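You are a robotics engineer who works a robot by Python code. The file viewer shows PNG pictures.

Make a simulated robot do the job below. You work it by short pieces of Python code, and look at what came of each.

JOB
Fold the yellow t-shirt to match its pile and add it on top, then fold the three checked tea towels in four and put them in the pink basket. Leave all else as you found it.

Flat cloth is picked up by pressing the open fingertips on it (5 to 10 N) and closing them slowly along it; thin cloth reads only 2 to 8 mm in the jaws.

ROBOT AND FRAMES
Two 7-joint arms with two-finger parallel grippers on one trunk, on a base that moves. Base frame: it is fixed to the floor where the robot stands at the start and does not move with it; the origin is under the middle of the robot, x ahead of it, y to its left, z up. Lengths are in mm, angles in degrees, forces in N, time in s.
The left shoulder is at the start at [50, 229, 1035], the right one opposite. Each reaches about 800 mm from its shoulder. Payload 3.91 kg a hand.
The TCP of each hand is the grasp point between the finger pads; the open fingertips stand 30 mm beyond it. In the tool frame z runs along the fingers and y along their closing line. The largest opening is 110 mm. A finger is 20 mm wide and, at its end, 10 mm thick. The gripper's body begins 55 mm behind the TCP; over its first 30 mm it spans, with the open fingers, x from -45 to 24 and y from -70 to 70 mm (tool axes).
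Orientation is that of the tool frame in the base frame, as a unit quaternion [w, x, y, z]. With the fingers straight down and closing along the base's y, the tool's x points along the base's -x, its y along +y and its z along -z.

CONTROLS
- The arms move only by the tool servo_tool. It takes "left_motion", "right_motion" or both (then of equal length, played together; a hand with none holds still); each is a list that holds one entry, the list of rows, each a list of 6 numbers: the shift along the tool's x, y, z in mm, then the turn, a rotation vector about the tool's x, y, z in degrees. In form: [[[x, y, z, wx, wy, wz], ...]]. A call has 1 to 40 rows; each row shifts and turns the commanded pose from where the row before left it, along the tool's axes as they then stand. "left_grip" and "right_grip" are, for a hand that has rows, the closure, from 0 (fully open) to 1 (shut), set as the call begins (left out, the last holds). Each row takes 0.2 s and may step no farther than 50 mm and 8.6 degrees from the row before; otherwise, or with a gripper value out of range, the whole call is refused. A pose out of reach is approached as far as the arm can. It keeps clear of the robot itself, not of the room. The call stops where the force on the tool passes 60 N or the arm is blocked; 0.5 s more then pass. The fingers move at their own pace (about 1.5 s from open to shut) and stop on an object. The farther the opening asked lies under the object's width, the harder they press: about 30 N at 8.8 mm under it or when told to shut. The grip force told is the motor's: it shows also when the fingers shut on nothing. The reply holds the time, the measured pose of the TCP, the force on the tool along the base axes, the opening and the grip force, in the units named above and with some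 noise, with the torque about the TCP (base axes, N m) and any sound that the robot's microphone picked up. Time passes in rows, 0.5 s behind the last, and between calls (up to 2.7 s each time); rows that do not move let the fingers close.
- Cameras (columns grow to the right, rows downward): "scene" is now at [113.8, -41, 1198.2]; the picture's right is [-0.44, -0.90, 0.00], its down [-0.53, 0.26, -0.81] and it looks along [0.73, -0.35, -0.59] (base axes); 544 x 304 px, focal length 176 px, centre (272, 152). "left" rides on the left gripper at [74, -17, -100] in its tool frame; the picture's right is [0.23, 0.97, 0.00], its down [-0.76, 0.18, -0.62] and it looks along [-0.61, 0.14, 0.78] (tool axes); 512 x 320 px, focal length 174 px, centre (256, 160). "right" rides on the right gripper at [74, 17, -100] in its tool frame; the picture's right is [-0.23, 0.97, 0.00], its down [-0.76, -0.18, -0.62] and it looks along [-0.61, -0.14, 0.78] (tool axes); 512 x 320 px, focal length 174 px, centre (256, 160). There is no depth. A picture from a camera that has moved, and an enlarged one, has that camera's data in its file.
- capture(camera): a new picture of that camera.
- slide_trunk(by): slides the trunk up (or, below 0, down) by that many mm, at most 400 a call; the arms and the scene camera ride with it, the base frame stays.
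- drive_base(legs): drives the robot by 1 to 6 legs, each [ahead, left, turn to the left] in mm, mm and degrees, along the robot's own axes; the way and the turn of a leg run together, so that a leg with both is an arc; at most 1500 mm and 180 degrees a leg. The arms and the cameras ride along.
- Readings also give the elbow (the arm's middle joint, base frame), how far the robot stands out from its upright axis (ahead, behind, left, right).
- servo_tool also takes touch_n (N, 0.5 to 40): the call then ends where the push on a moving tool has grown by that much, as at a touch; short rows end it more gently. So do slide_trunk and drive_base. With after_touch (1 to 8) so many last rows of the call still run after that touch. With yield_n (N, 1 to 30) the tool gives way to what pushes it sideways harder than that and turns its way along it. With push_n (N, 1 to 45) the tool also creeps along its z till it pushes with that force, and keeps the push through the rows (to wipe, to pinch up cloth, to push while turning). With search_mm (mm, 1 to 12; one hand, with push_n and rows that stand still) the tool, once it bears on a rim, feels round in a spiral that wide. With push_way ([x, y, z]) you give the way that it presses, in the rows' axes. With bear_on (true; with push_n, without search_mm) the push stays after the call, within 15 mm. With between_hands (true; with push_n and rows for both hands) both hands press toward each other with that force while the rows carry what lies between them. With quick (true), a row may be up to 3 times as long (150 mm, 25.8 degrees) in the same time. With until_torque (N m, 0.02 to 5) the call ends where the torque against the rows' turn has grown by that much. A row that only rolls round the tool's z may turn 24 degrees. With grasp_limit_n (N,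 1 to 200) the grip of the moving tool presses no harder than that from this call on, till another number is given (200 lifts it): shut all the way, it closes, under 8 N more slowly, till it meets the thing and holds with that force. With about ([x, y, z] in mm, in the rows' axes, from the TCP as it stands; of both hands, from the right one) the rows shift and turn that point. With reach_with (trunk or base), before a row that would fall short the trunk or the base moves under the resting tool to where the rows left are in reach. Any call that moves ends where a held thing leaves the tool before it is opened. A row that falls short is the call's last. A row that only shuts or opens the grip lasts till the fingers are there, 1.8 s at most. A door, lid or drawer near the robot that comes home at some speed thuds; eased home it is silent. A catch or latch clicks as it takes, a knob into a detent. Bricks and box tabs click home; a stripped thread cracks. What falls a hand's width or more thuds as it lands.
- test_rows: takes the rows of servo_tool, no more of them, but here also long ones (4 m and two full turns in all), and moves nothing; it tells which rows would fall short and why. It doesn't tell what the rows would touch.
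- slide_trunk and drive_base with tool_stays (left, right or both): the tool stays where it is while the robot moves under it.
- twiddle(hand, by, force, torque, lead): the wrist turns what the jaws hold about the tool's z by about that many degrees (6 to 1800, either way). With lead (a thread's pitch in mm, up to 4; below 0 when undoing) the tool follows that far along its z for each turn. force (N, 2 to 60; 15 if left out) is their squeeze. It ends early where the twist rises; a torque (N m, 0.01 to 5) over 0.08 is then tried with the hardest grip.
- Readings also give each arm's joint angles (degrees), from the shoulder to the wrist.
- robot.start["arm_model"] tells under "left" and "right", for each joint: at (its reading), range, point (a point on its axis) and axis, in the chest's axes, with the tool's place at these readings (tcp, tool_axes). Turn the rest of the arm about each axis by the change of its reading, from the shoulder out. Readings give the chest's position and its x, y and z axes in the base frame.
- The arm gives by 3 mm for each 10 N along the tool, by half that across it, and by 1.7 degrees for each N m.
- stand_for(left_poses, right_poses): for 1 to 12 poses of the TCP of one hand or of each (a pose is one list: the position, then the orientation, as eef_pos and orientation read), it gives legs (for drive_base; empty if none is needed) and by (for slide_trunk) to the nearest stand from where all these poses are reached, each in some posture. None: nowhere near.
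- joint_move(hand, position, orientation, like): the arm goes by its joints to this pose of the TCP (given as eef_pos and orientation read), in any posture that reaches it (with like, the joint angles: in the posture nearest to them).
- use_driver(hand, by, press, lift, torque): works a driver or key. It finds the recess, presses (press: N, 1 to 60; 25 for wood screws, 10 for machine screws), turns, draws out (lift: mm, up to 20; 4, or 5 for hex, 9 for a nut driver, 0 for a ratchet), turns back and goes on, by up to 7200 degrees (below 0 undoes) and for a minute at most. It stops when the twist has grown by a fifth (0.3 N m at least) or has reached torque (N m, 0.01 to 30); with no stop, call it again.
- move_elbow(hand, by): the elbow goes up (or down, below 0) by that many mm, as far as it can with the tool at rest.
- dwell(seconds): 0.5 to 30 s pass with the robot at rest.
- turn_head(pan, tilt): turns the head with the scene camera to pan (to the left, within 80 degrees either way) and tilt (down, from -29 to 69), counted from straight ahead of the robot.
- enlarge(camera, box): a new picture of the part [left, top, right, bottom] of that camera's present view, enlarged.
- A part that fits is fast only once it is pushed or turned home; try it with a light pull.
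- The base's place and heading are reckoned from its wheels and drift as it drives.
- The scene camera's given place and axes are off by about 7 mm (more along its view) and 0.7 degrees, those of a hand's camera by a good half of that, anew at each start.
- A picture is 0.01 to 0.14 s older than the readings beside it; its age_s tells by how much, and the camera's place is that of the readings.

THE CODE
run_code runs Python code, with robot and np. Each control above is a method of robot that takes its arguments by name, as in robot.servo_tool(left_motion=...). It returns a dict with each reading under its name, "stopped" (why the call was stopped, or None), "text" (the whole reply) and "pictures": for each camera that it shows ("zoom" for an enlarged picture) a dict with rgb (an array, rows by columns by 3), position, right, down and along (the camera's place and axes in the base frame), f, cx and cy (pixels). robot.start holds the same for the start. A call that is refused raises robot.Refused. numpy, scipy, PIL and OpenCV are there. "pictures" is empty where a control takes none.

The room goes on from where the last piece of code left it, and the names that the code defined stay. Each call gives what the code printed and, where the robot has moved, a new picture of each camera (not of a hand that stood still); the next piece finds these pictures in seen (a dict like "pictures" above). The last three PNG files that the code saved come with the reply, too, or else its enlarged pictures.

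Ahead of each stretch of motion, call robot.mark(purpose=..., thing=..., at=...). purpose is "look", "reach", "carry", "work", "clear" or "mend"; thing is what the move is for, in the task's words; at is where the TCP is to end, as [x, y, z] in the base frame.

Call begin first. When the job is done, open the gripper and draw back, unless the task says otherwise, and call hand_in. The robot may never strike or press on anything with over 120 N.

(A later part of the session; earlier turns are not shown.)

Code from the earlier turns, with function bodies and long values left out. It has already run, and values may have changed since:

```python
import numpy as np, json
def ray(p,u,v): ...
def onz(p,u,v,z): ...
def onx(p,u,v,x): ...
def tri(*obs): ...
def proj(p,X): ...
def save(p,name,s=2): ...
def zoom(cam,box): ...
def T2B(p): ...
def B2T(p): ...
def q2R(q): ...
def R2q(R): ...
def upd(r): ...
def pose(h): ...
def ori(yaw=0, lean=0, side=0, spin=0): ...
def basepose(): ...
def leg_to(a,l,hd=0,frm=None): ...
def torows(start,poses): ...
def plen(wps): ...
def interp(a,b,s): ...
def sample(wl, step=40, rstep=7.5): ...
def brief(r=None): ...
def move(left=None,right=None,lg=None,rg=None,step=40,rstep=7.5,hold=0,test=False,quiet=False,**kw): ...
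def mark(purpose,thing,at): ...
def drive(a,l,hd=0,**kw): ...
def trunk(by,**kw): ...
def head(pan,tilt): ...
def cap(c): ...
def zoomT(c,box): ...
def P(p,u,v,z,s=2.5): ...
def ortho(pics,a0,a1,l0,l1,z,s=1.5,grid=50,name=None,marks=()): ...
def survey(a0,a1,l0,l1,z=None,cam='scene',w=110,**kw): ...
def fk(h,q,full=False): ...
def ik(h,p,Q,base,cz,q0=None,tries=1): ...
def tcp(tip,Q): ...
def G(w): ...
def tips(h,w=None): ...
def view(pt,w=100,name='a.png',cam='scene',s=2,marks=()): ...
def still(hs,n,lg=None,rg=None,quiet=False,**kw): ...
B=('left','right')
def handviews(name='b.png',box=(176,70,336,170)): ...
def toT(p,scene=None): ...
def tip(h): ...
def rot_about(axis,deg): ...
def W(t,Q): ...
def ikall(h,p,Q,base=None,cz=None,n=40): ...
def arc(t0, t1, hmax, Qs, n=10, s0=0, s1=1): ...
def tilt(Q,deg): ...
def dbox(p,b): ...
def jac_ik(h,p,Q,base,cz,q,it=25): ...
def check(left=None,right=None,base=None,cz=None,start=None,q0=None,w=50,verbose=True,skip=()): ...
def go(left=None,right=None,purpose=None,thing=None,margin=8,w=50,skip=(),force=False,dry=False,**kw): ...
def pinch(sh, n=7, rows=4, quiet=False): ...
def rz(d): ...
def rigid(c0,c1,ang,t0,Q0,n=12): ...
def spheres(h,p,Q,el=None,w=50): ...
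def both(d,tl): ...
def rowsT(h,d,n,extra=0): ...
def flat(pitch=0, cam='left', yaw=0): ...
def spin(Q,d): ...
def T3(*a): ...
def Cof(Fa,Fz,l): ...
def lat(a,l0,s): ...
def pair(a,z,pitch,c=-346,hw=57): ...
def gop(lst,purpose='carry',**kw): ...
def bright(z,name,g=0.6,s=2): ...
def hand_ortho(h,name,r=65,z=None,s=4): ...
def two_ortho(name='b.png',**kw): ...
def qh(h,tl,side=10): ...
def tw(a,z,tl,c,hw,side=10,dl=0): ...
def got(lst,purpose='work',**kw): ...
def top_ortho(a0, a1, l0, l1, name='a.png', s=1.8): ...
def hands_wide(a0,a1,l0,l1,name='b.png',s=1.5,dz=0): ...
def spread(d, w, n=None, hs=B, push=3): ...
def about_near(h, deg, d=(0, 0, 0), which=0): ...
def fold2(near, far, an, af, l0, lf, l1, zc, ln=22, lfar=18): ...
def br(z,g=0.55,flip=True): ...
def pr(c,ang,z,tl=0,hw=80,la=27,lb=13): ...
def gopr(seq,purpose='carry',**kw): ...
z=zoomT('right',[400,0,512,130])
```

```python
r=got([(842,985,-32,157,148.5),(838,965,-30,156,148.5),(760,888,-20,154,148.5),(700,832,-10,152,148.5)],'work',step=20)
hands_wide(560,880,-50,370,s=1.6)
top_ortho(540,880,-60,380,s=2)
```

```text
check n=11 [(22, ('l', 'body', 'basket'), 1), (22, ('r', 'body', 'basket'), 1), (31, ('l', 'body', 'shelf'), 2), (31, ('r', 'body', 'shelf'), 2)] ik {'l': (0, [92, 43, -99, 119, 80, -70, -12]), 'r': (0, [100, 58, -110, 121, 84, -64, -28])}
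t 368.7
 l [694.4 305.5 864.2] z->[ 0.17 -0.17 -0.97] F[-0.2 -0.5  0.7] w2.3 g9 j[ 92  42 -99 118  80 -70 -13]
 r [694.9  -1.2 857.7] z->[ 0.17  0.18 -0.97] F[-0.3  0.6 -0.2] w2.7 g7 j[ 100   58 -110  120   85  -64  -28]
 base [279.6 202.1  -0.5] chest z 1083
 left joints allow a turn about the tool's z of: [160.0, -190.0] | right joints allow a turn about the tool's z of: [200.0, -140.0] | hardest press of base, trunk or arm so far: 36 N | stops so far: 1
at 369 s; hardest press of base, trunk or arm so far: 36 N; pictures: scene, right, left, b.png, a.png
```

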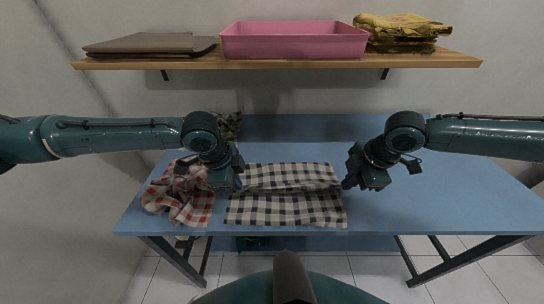

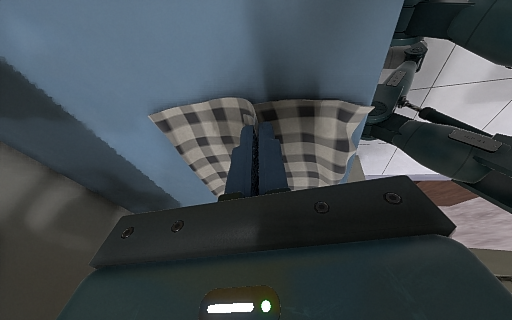

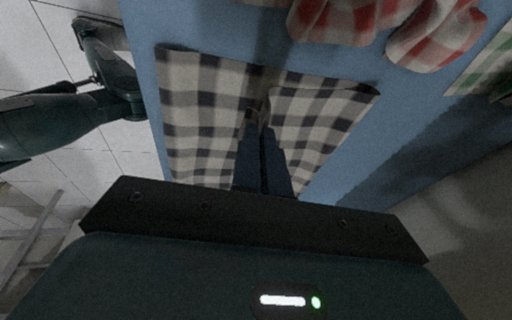

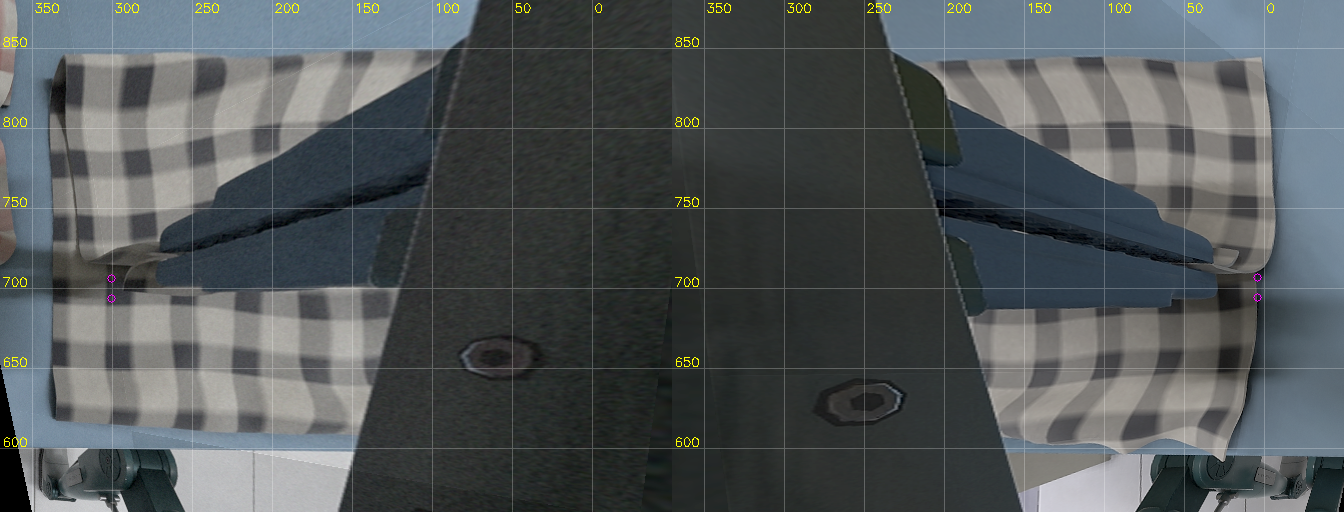

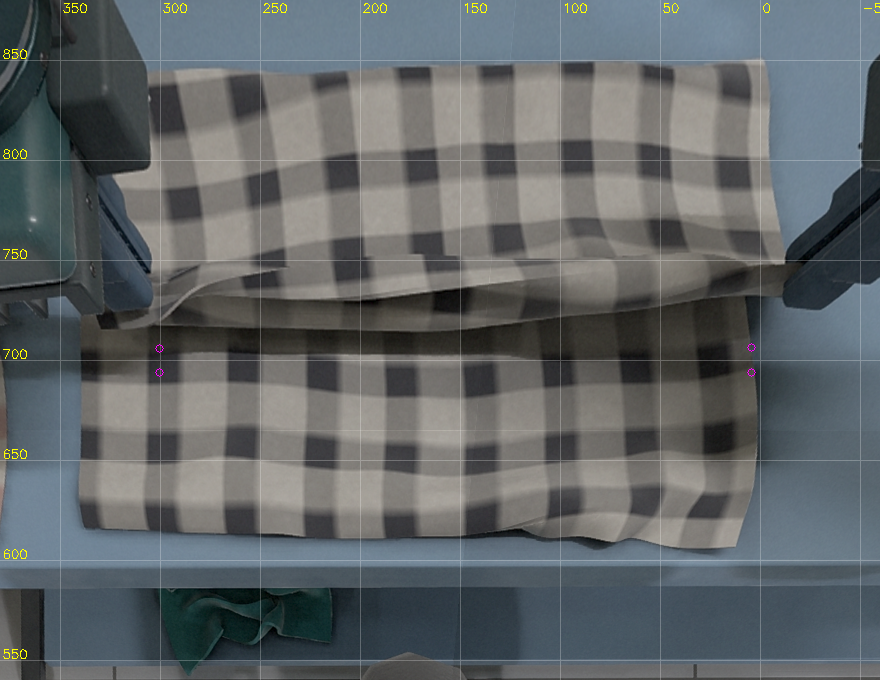

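```python
r=got([(668,803,-5,158,148.5,10,1),(658,792,-2,158,148.5,10,2)],'work',step=14,quiet=True)
tl,tr=tip('left'),tip('right');Ql,Qr=pose('left')[1],pose('right')[1]
r=go([W(tl+[-19,0,0],Ql)],[W(tr+[-19,0,0],Qr)],'clear',w=20,step=6,lg=G(42),rg=G(42),hold=1)
print(tip('left'),tip('right'))
handviews(box=(156,50,356,175))
top_ortho(540,880,-60,380,s=2)
```

```text
check n=3 [] ik {'l': (0, [88, 44, -102, 120, 82, -69, -12]), 'r': (0, [96, 57, -113, 122, 86, -63, -26])}
 check n=1 [] ik {'l': (0, [88, 45, -103, 124, 80, -69, -9]), 'r': (0, [95, 59, -113, 126, 83, -64, -24])}
t 371.4
 l [640.5 311.5 825.4] z->[ 0.04 -0.18 -0.98] F[-0.2 -0.5  0.5] w42.2 g0 j[  88   44 -102  123   81  -69  -10]
 r [635.8   3.5 819.3] z->[ 0.04  0.17 -0.98] F[-0.4  0.1 -0.2] w41.7 g0 j[  97   59 -114  126   84  -63  -24]
 base [279.6 202.1  -0.5] chest z 1084
 left joints allow a turn about the tool's z of: [160.0, -180.0] | right joints allow a turn about the tool's z of: [190.0, -140.0] | hardest press of base, trunk or arm so far: 36 N | stops so far: 1
[641.64797776 306.17928999 795.90037476] [636.90065323   8.74493142 789.7811134 ]
at 371 s; hardest press of base, trunk or arm so far: 36 N; pictures: scene, right, left, b.png, a.png
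```

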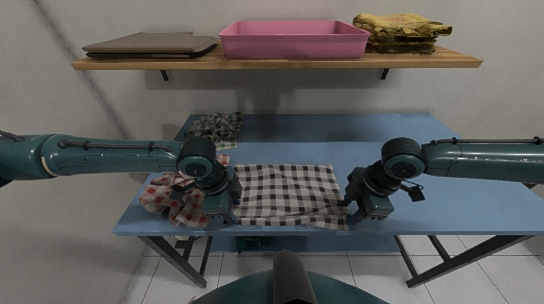

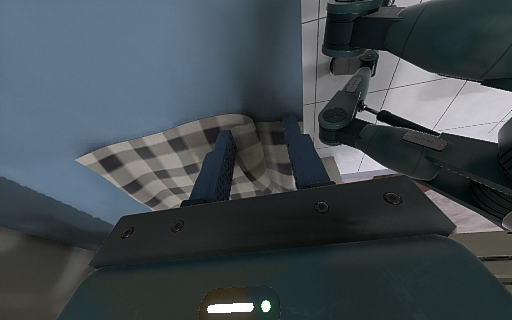

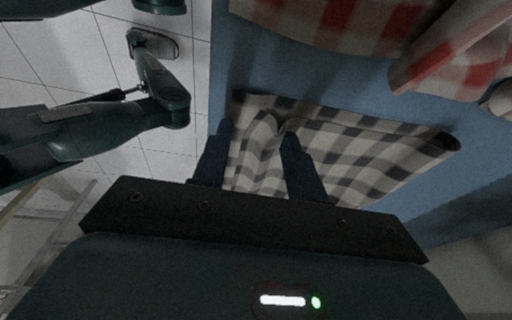

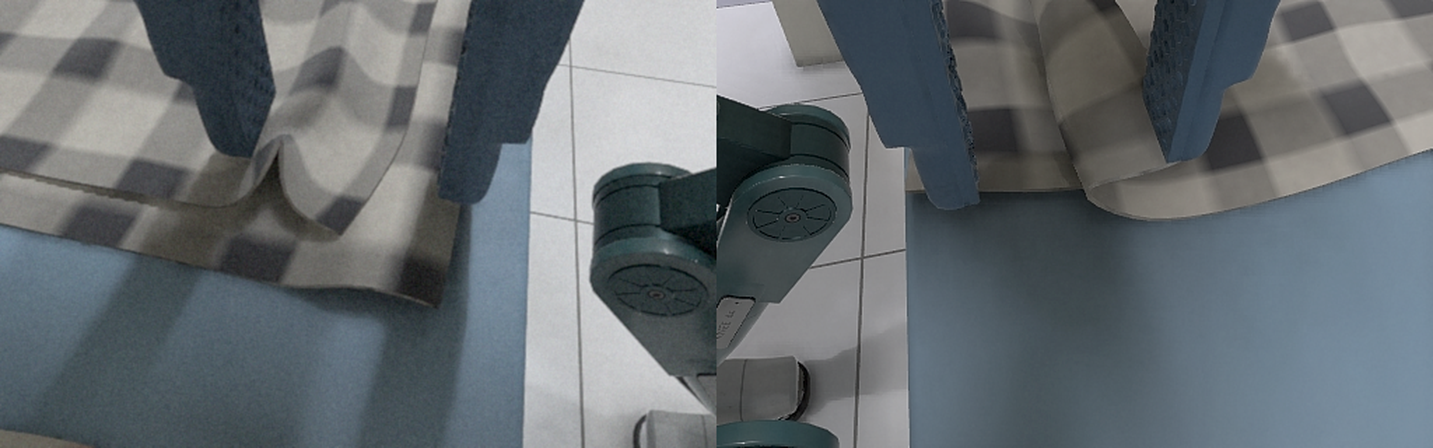

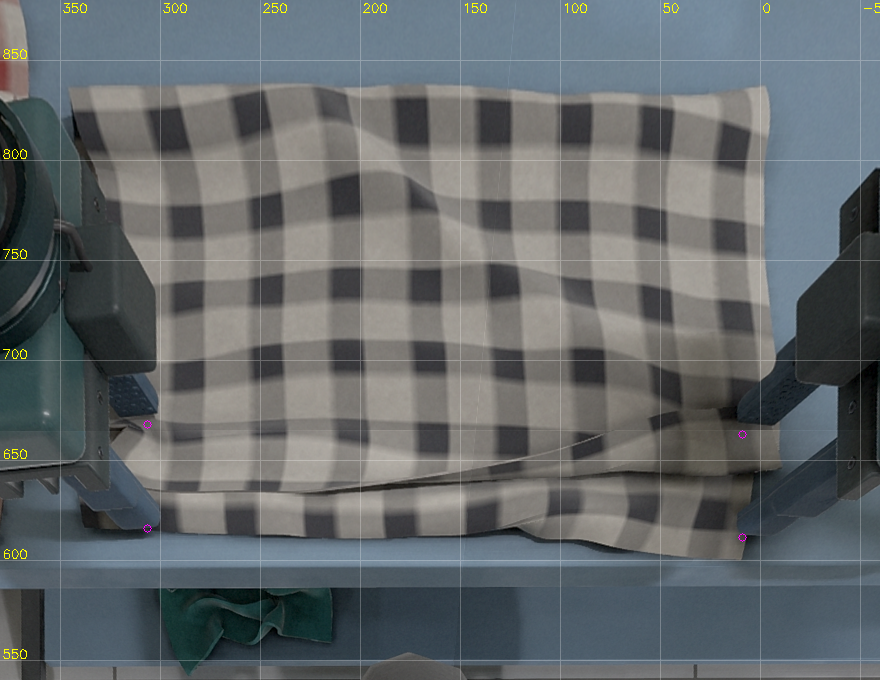

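```python
two_ortho(name='b.png')
print(tips('left'),tips('right'))
```

```text
[array([615.5674962 , 306.27858798, 794.89607315]), array([667.72845931, 306.07999199, 796.90467636])] [array([662.73144637,   8.72927306, 790.77729649]), array([611.0698601 ,   8.76058978, 788.78493031])]
at 371 s; hardest press of base, trunk or arm so far: 36 N; pictures: b.png
```

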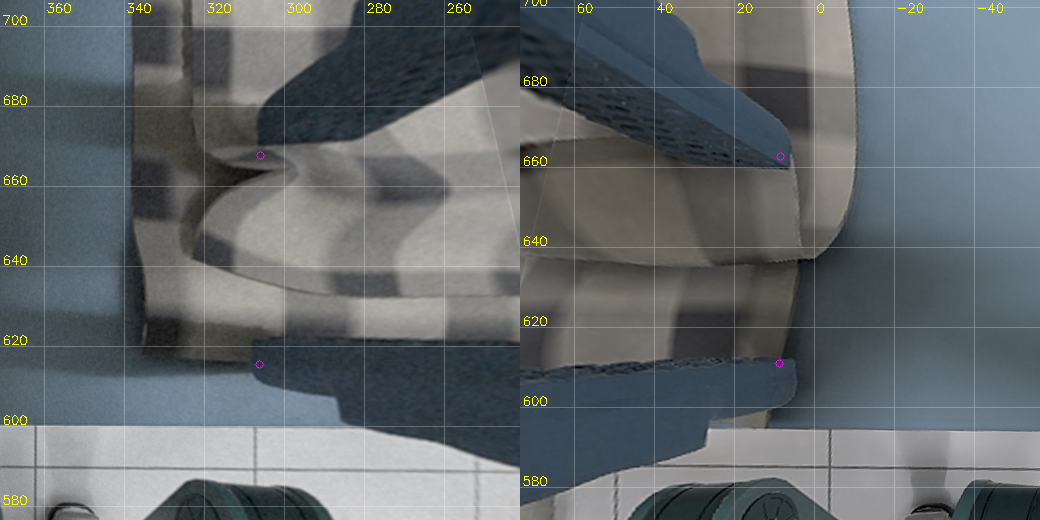

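```python
tl,tr=tip('left'),tip('right');Ql=qh('left',0);Qr=pose('right')[1]
r=go([W([650,307,803],Ql),W([658,307,803],Ql),W([658,307,794],Ql)],[W(tr+[-3,0,-3],Qr),W(tr+[-28,0,-4],Qr),W(tr+[-54,0,-4],Qr)],'work',w=20,step=9,lg=G(24),quiet=True)
r=spread({'left':[-12,0,0]},48,hs=('left',),push=3)
two_ortho(name='b.png')
top_ortho(540,880,-60,380,s=2)
```

```text
check n=3 [] ik {'l': (0, [88, 43, -102, 119, 84, -69, -14]), 'r': (0, [96, 64, -117, 137, 77, -64, -16])}
t 376.0
 l [645.9 311.4 817.5] z->[-0.   -0.17 -0.99] F[-0.2 -0.3  1. ] w48.4 g0 j[  87   43 -102  120   83  -70  -12]
 r [581.6   3.3 815.2] z->[ 0.04  0.18 -0.98] F[-0.1  0.1 -0.2] w41.7 g0 j[  95   65 -115  137   77  -64  -17]
 base [279.6 202.1  -0.5] chest z 1084
 left joints allow a turn about the tool's z of: [160.0, -180.0] | hardest press of base, trunk or arm so far: 36 N | stops so far: 1
at 376 s; hardest press of base, trunk or arm so far: 36 N; pictures: scene, right, left, b.png, a.png
```

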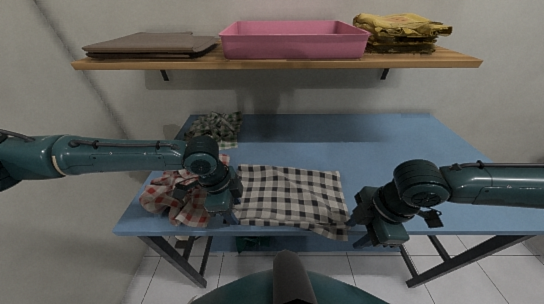

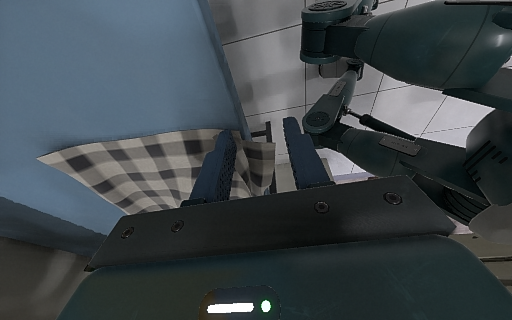

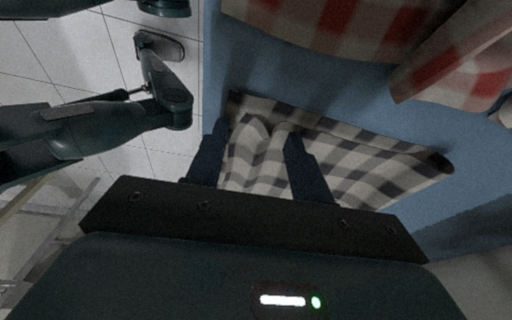

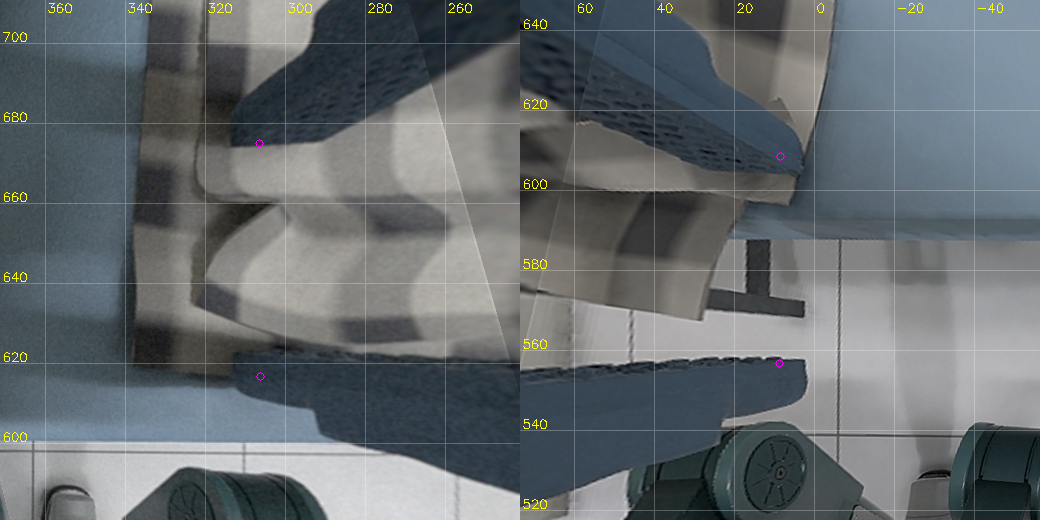

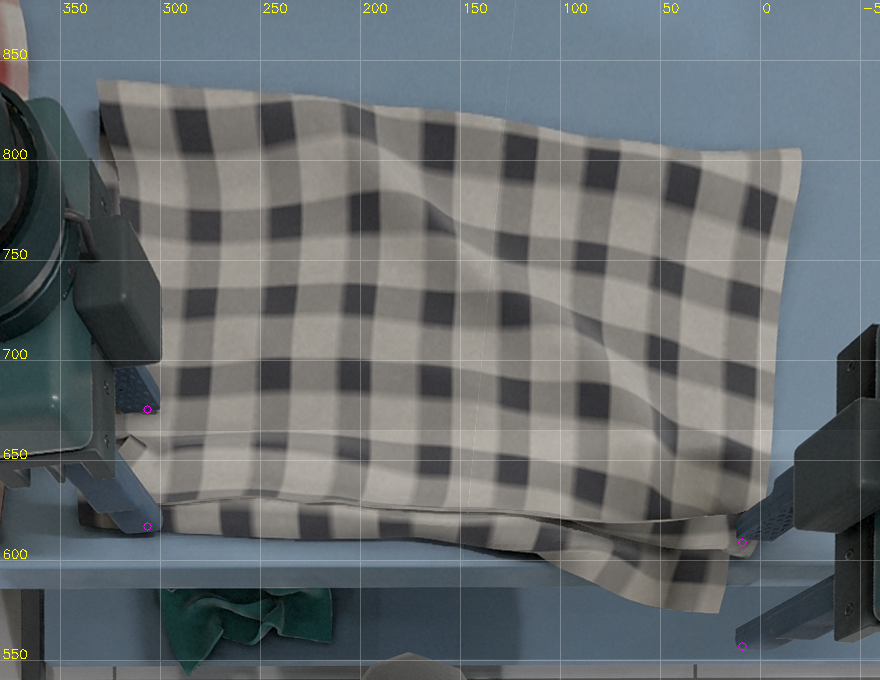

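```python
tl,tr=tip('left'),tip('right');Ql=pose('left')[1];Qr=pose('right')[1]
Qn3,Qf3=ori(-2,18),ori(-2,6)
Lw=[W(tl+[0,0,40],Ql),W([750,315,850],ori(-45,10)),W([820,302,835],ori(-8,7)),W([824,298,812],Qf3)]
Rw=[W(tr+[0,0,40],Qr),W([610,90,860],ori(50,16)),W([640,250,845],ori(6,18)),W([650,305,812],Qn3)]
r=go(Lw,Rw,'reach',w=23,lg=G(46),rg=G(46))
two_ortho(name='b.png')
hands_wide(570,880,200,400,name='a.png',s=2)
```

```text
check n=18 [(20, ('arms', '', ''), 16), (31, ('l', 'wrist', 'shelf'), 15), (34, ('l', 'wrist', 'basket'), 15)] ik {'l': (0, [90, 24, -99, 81, 86, -77, 56]), 'r': (0, [92, -6, -103, 99, 72, -83, 109])}
t 379.5
 l [820.9 297.9 840.8] z->[ 0.1 -0.  -1. ] F[-0.9  0.   0.1] w45.2 g0 j[ 89  23 -99  79  86 -77  55]
 r [639.7 306.1 838.9] z->[ 0.31 -0.02 -0.95] F[-0.6  0.  -0.6] w45.8 g0 j[  92   -6 -104   99   73  -82  109]
 base [279.6 202.1  -0.5] chest z 1084
 left joints allow a turn about the tool's z of: [220.0, -120.0] | right joints allow a turn about the tool's z of: [80.0, -280.0] | hardest press of base, trunk or arm so far: 36 N | stops so far: 1
at 379 s; hardest press of base, trunk or arm so far: 36 N; pictures: scene, right, left, b.png, a.png
```

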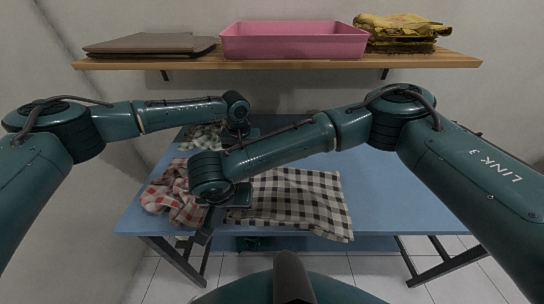

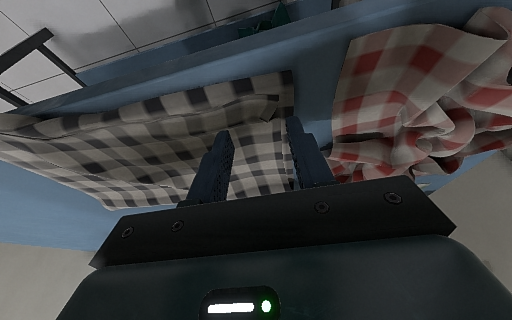

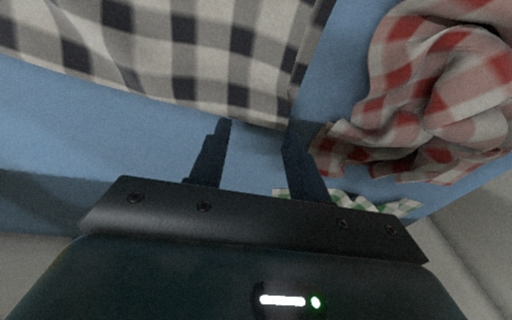

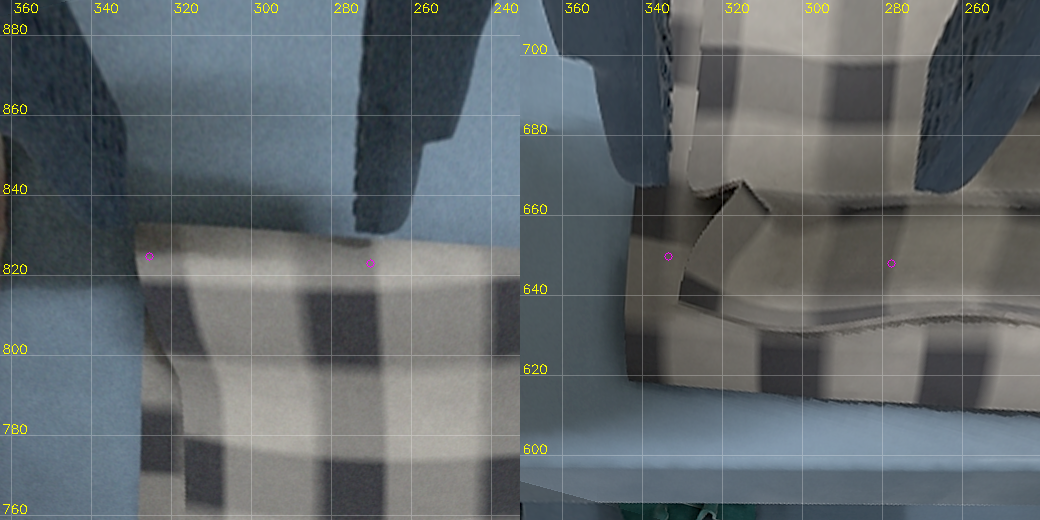

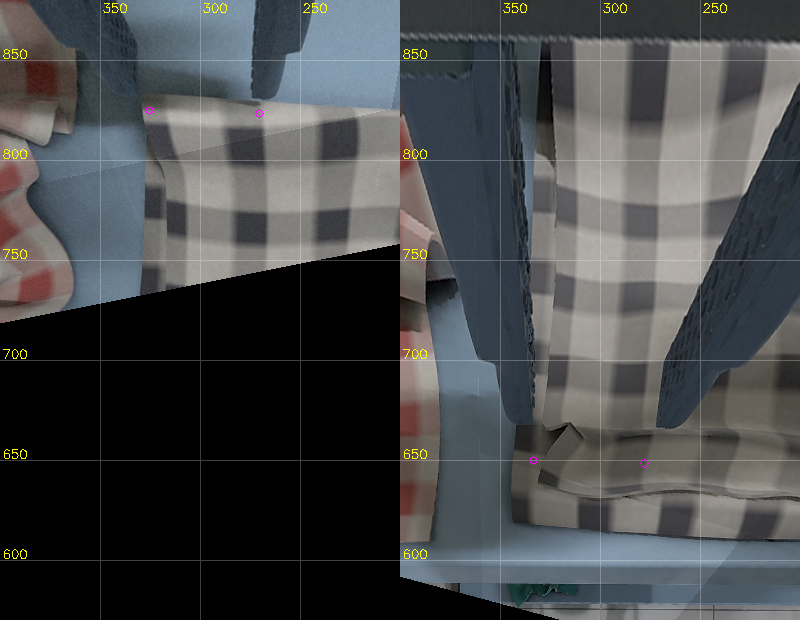

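```python
go([W([817,295,802],Qf3),W([816,295,794],Qf3)],[W([649,307.5,797],Qn3),W([648,308,787],Qn3)],'reach',w=23,step=10,quiet=True)
r=pinch({'left':[-0.7,-21,0],'right':[-0.7,-21,0]},n=8,rows=4)
tl,tr=tip('left'),tip('right');print(tl,tr)
r=go([W(tl+[0,-6,18],Qf3),W(tl+[0,-25,50],Qf3)],[W(tr+[0,-6,18],Qn3),W(tr+[0,-25,50],Qn3)],'carry',w=5,step=14)
handviews(box=(156,40,356,165))
```

```text
check n=1 [(17, ('arms', '', ''), 0)] ik {'l': (0, [88, 24, -100, 82, 85, -76, 58]), 'r': (0, [90, -7, -106, 98, 70, -80, 111])}
t 383.5
 l [814.1 274.7 815.4] z->[ 0.11 -0.   -0.99] F[-0.2  1.9  8.1] w0.0 g1 j[  86   20 -100   79   83  -76   58]
 r [640.2 288.6 811.1] z->[ 0.31 -0.   -0.95] F[-0.1  2.2  8. ] w7.2 g5 j[  89   -3 -106  101   68  -80  111]
 base [279.6 202.1  -0.5] chest z 1084
 left joints allow a turn about the tool's z of: [230.0, -110.0] | right joints allow a turn about the tool's z of: [90.0, -280.0] | hardest press of base, trunk or arm so far: 36 N | stops so far: 1
[817.37238696 274.62398719 785.58002343] [649.4330881  288.57052564 782.55125551]
 check n=3 [(17, ('arms', '', ''), 0), (30, ('l', 'wrist', 'shelf'), 2), (31, ('l', 'wrist', 'basket'), 2)] ik {'l': (0, [91, 18, -97, 79, 87, -81, 60]), 'r': (0, [95, 2, -102, 108, 74, -83, 110])}
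t 384.5 STOPPED: stopped in row 3 (left hand): the held thing left the tool; the commanded pose is now the measured one
 l [813.7 261.7 839.5] z->[ 0.11 -0.01 -0.99] F[-1.  -0.3  0. ] w0.0 g0 j[ 88  19 -98  79  85 -78  59]
 r [641.3 274.9 836.7] z->[ 0.31 -0.02 -0.95] F[-0.2 -0.1 -0.1] w2.9 g30 j[  92    0 -104  105   71  -82  110]
 base [279.7 202.   -0.5] chest z 1084
 left joints allow a turn about the tool's z of: [230.0, -110.0] | right joints allow a turn about the tool's z of: [80.0, -280.0] | hardest press of base, trunk or arm so far: 36 N | stops so far: 1 | stopped in row 3 (left hand): the held thing left the tool; the commanded pose is now the measured one
Traceback (most recent call last):
  File "code134", line 4, in <module>
    r=go([W(tl+[0,-6,18],Qf3),W(tl+[0,-25,50],Qf3)],[W(tr+[0,-6,18],Qn3),W(tr+[0,-25,50],Qn3)],'carry',w=5,step=14)
  File "code31", line 68, in go
    if r['stopped'] and 'touch_n' not in kw: raise RuntimeError('stopped')
                                             ^^^^^^^^^^^^^^^^^^^^^^^^^^^^^
RuntimeError: stopped
at 385 s; hardest press of base, trunk or arm so far: 36 N; pictures: scene, right, left
```

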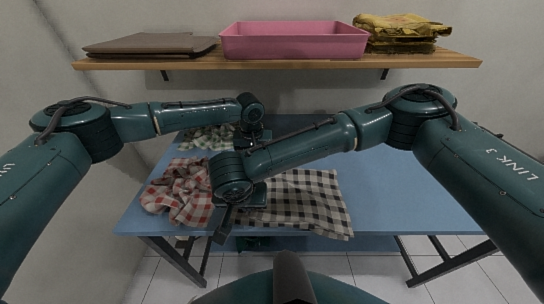

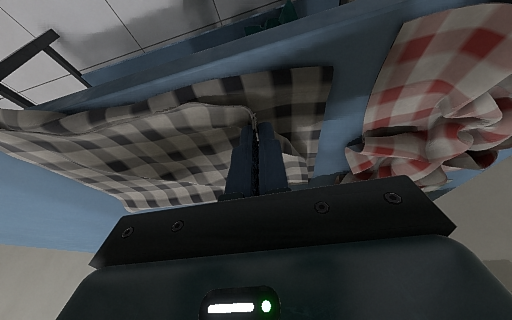

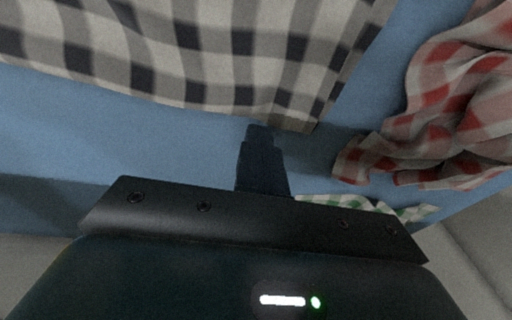

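```python
handviews(box=(176,50,376,175))
hands_wide(570,880,200,400,name='a.png',s=2.4)
```

```text
at 385 s; hardest press of base, trunk or arm so far: 36 N; pictures: b.png, a.png
```

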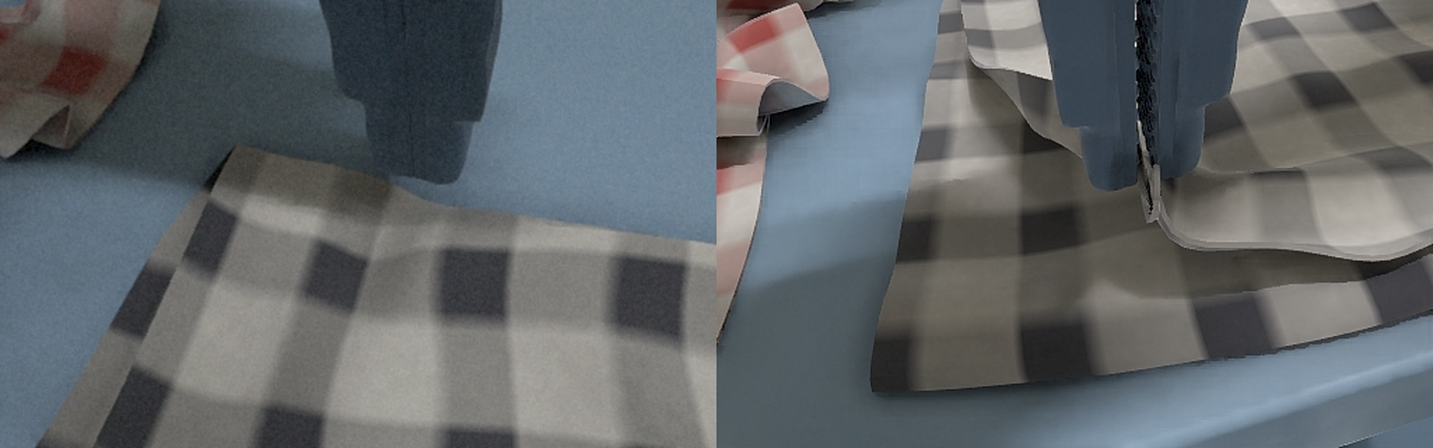

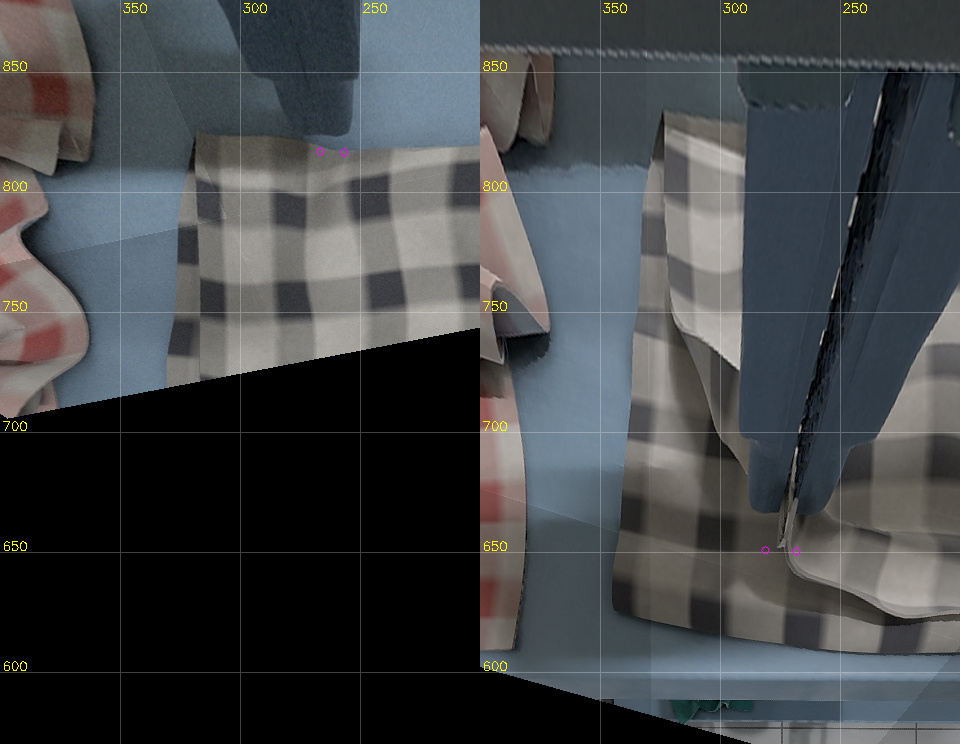

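```python
tl=tip('left')
r=go([W([815,262,830],Qf3),W([815,262,835],Qf3)],[W([648,285,797],Qn3),W([648,296,788],Qn3)],'mend',w=5,step=12,quiet=True)
r=go(None,[W([648,317,787],Qn3)],'mend',w=22,step=6,rg=G(44),hold=1,quiet=True)
handviews(box=(176,50,376,175))
```

```text
check n=2 [(21, ('arms', '', ''), 0), (32, ('l', 'wrist', 'shelf'), 1), (33, ('l', 'wrist', 'basket'), 1)] ik {'l': (0, [91, 20, -97, 81, 87, -81, 60]), 'r': (0, [89, -5, -105, 100, 69, -81, 111])}
 check n=1 [] ik {'r': (0, [89, -8, -105, 96, 70, -81, 110])}
at 387 s; hardest press of base, trunk or arm so far: 36 N; pictures: scene, right, left, b.png
```

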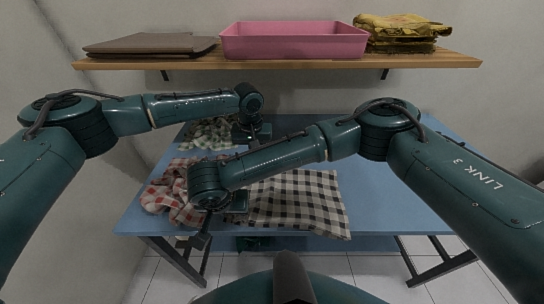

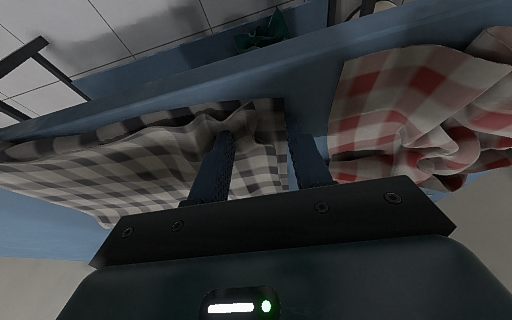

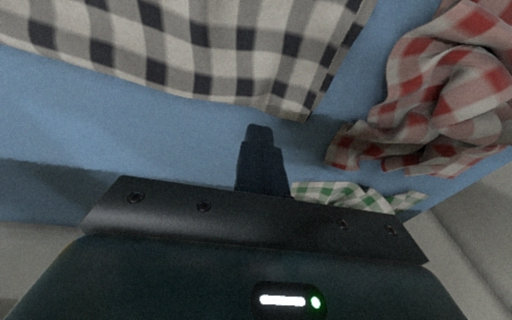

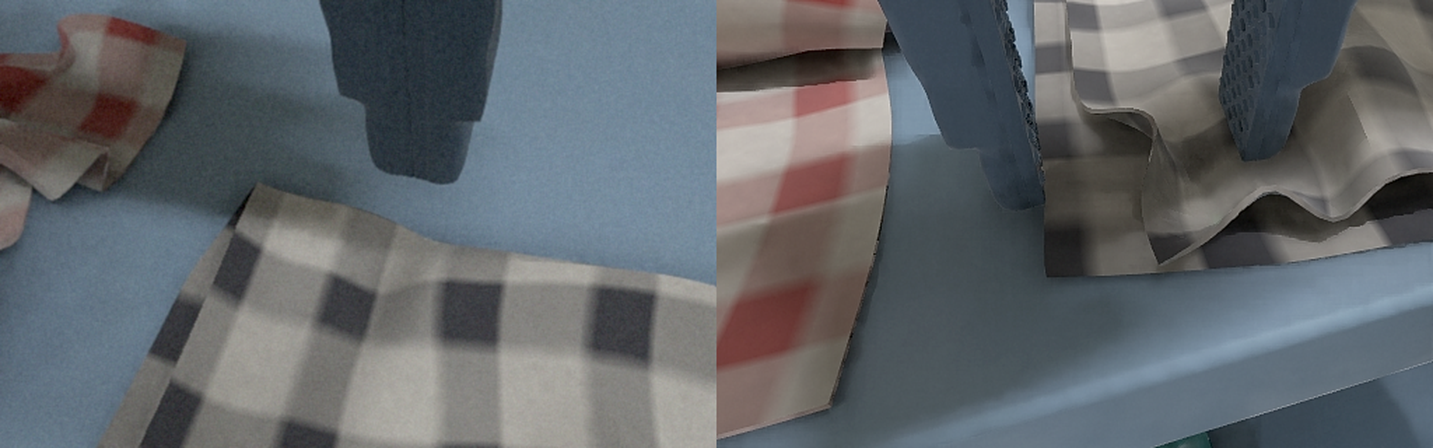

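```python
tl,tr=tip('left'),tip('right')
QL0=ori(-90,8);QR0=ori(0,8)
Lw=[W([812,268,845],ori(-8,7)),W([790,290,860],ori(-35,8)),W([735,280,850],ori(-80,8)),W([722,268,825],QL0)]
Rw=[W(tr+[0,0,45],Qn3),W([660,150,850],ori(0,14)),W([705,65,840],QR0),W([706,62,820],QR0)]
r=go(Lw,Rw,'reach',w=22,lg=G(20),rg=G(20))
top_ortho(540,880,-60,400,s=2)
hands_wide(560,880,-50,370,s=1.5)
```

```text
check n=17 [(-5, ('arms', '', ''), 3), (34, ('l', 'wrist', 'basket'), 0), (35, ('l', 'wrist', 'shelf'), 0)] ik {'l': (0, [88, 32, -95, 102, 90, -77, -19]), 'r': (0, [93, 40, -103, 115, 80, -77, 76])}
Traceback (most recent call last):
  File "code137", line 5, in <module>
    r=go(Lw,Rw,'reach',w=22,lg=G(20),rg=G(20))
  File "code31", line 65, in go
    if not(ok or force): raise RuntimeError('not moved: clearance %.0f'%m)
                         ^^^^^^^^^^^^^^^^^^^^^^^^^^^^^^^^^^^^^^^^^^^^^^^^^
RuntimeError: not moved: clearance -5
at 387 s; hardest press of base, trunk or arm so far: 36 N; pictures: scene
```

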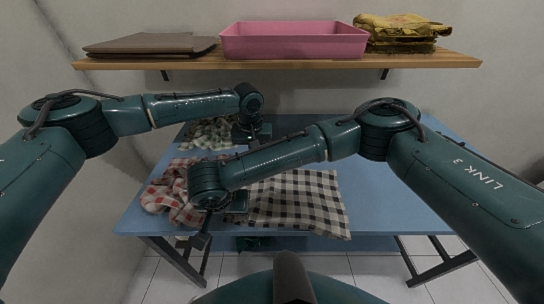

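```python
Lw=[W([818,264,845],ori(-2,6)),W([816,280,850],ori(-12,7)),W([790,290,860],ori(-40,8)),W([735,280,850],ori(-80,8)),W([722,268,825],QL0)]
Rw=[W(tr+[-3,0,40],Qn3),W([635,190,850],ori(0,18)),W([660,110,850],ori(0,14)),W([705,65,840],QR0),W([706,62,820],QR0)]
r=go(Lw,Rw,'reach',w=22,lg=G(20),rg=G(20))
top_ortho(540,880,-60,400,s=2)
hands_wide(560,880,-50,370,s=1.5)
```

```text
check n=18 [(19, ('arms', '', ''), 3), (26, ('l', 'wrist', 'basket'), 1), (27, ('l', 'wrist', 'shelf'), 1)] ik {'l': (0, [88, 32, -95, 102, 90, -77, -19]), 'r': (0, [94, 40, -104, 115, 80, -76, 76])}
t 390.3
 l [721.4 270.9 854.8] z->[-0.   -0.14 -0.99] F[-0.2 -0.4  0.7] w20.0 g0 j[ 88  31 -95 101  90 -77 -20]
 r [700.8  62.3 850.3] z->[ 0.14 -0.   -0.99] F[-0.9  0.  -0.2] w20.2 g0 j[  94   41 -104  115   80  -76   76]
 base [279.6 202.1  -0.5] chest z 1084
 left joints allow a turn about the tool's z of: [150.0, -190.0] | right joints allow a turn about the tool's z of: [100.0, -250.0] | hardest press of base, trunk or arm so far: 36 N | stops so far: 1
at 390 s; hardest press of base, trunk or arm so far: 36 N; pictures: scene, right, left, a.png, b.png
```

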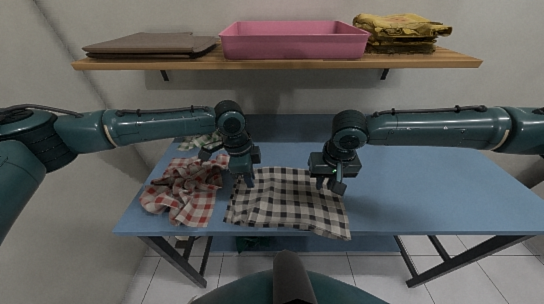

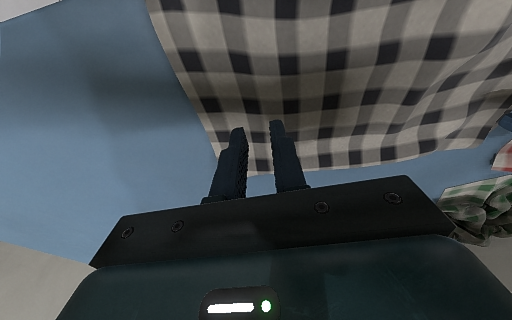

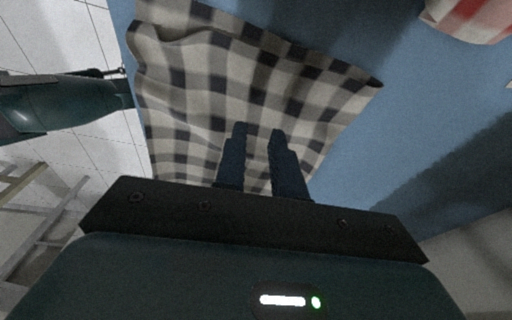

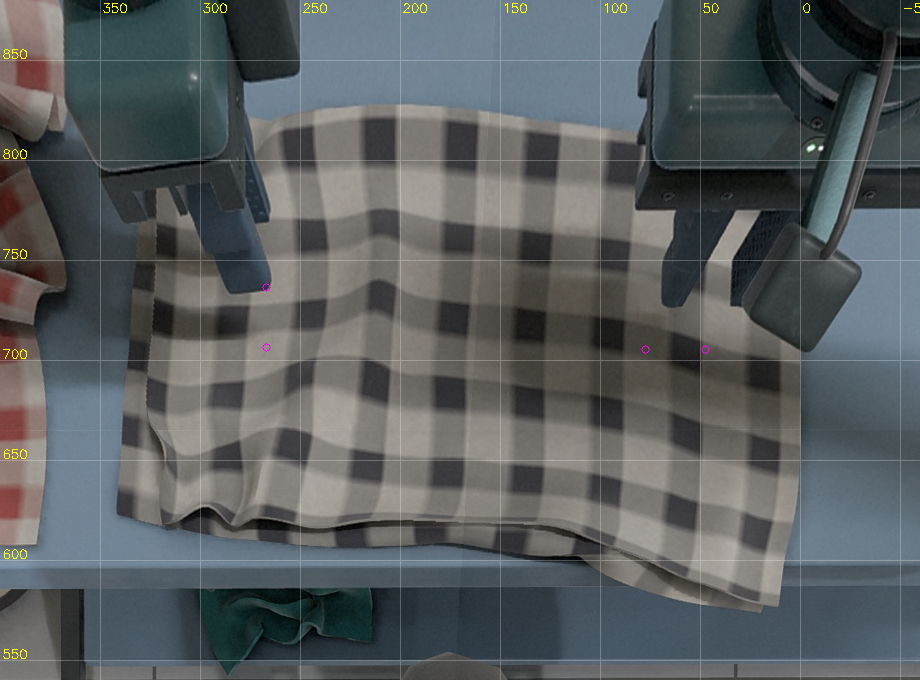

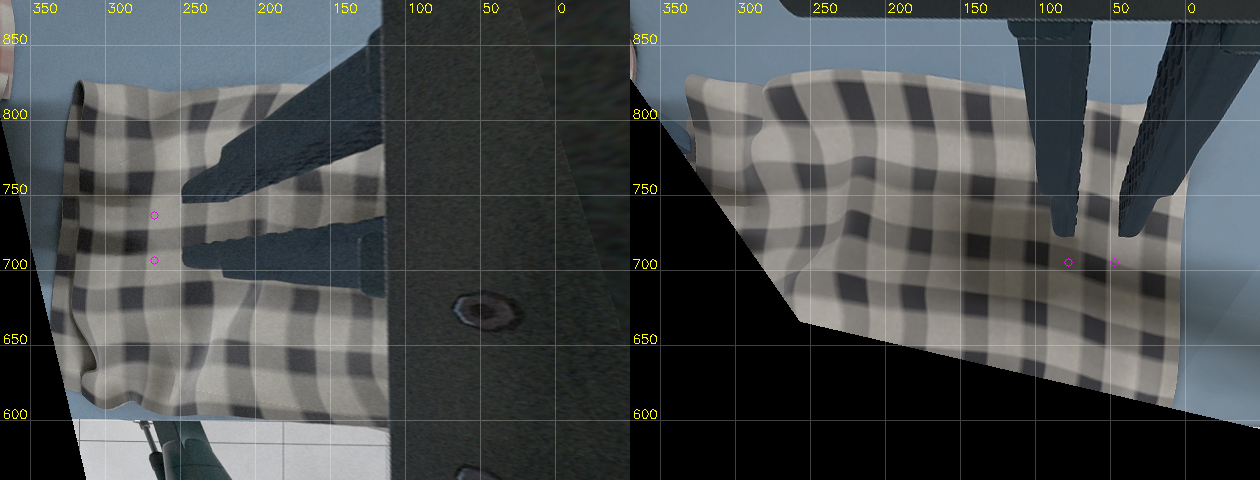

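```python
QL1=ori(0,0);QR1=ori(84,12)
tL,tR=np.array([722,262,790.]),np.array([702,72,783.])
r=go([W([722,264,815],ori(-20,2)),W(tL+[0,0,5],QL1)],[W([703,70,810],ori(65,10)),W(tR+[0,0,5],QR1)],'reach',w=12,step=20,rstep=8.2,quiet=True)
still(B,6,push_n=3.5)
tL,tR=tip('left'),tip('right');c0=(tL+tR)/2
def swing(t0,Q0,c0,c1,ang,bump,n=14):
    out=[]
    for s in np.linspace(0,1,n+1)[1:]:
        Rr=rz(ang*s);c=c0*(1-s)+c1*s+np.array([bump*np.sin(np.pi*s),0,0]);out.append(W(c+Rr@(t0-c0),Rr@Q0))
    return out
c1=np.array([708,155,c0[2]])
r=go(swing(tL,pose('left')[1],c0,c1,-84,35),swing(tR,pose('right')[1],c0,c1,-84,35),'work',w=12,step=14,rstep=4,push_n=3.5)
top_ortho(500,920,-40,380,s=2)
hands_wide(500,920,0,330,s=1.5)
```

```text
check n=13 [] ik {'l': (0, [86, 25, -98, 98, 85, -81, 74]), 'r': (0, [90, 44, -105, 110, 89, -64, -19])}
t 394.6
 l [723.3 262.4 816.3] z->[ 0. -0. -1.] F[-0.9 -0.3  0.4] w20.0 g0 j[ 86  24 -99  96  85 -80  73]
 r [701.7  67.  809.7] z->[ 0.02  0.2  -0.98] F[-0.4 -0.6  1.4] w20.2 g0 j[  89   44 -106  109   88  -64  -19]
 base [279.6 202.1  -0.5] chest z 1085
 left joints allow a turn about the tool's z of: [240.0, -100.0] | right joints allow a turn about the tool's z of: [190.0, -150.0] | hardest press of base, trunk or arm so far: 36 N | stops so far: 1
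 check n=13 [(32, ('l', 'wrist', 'shelf'), 8)] ik {'l': (0, [85, -1, -97, 58, 89, -81, -24]), 'r': (0, [83, 24, -103, 126, 64, -84, 105])}
t 399.5
 l [802.9 154.9 814.4] z->[ 0.    0.01 -1.  ] F[0.3 0.3 2.7] w20.0 g0 j[ 83  -2 -95  57  86 -83 -25]
 r [607.3 155.4 810.5] z->[ 0.21 -0.   -0.98] F[ 1.4 -1.9  7.2] w20.2 g0 j[  80   24 -100  125   63  -87  103]
 base [279.6 202.1  -0.5] chest z 1085
 left joints allow a turn about the tool's z of: [140.0, -200.0] | right joints allow a turn about the tool's z of: [90.0, -290.0] | hardest press of base, trunk or arm so far: 36 N | stops so far: 1
at 400 s; hardest press of base, trunk or arm so far: 36 N; pictures: scene, right, left, a.png, b.png
```

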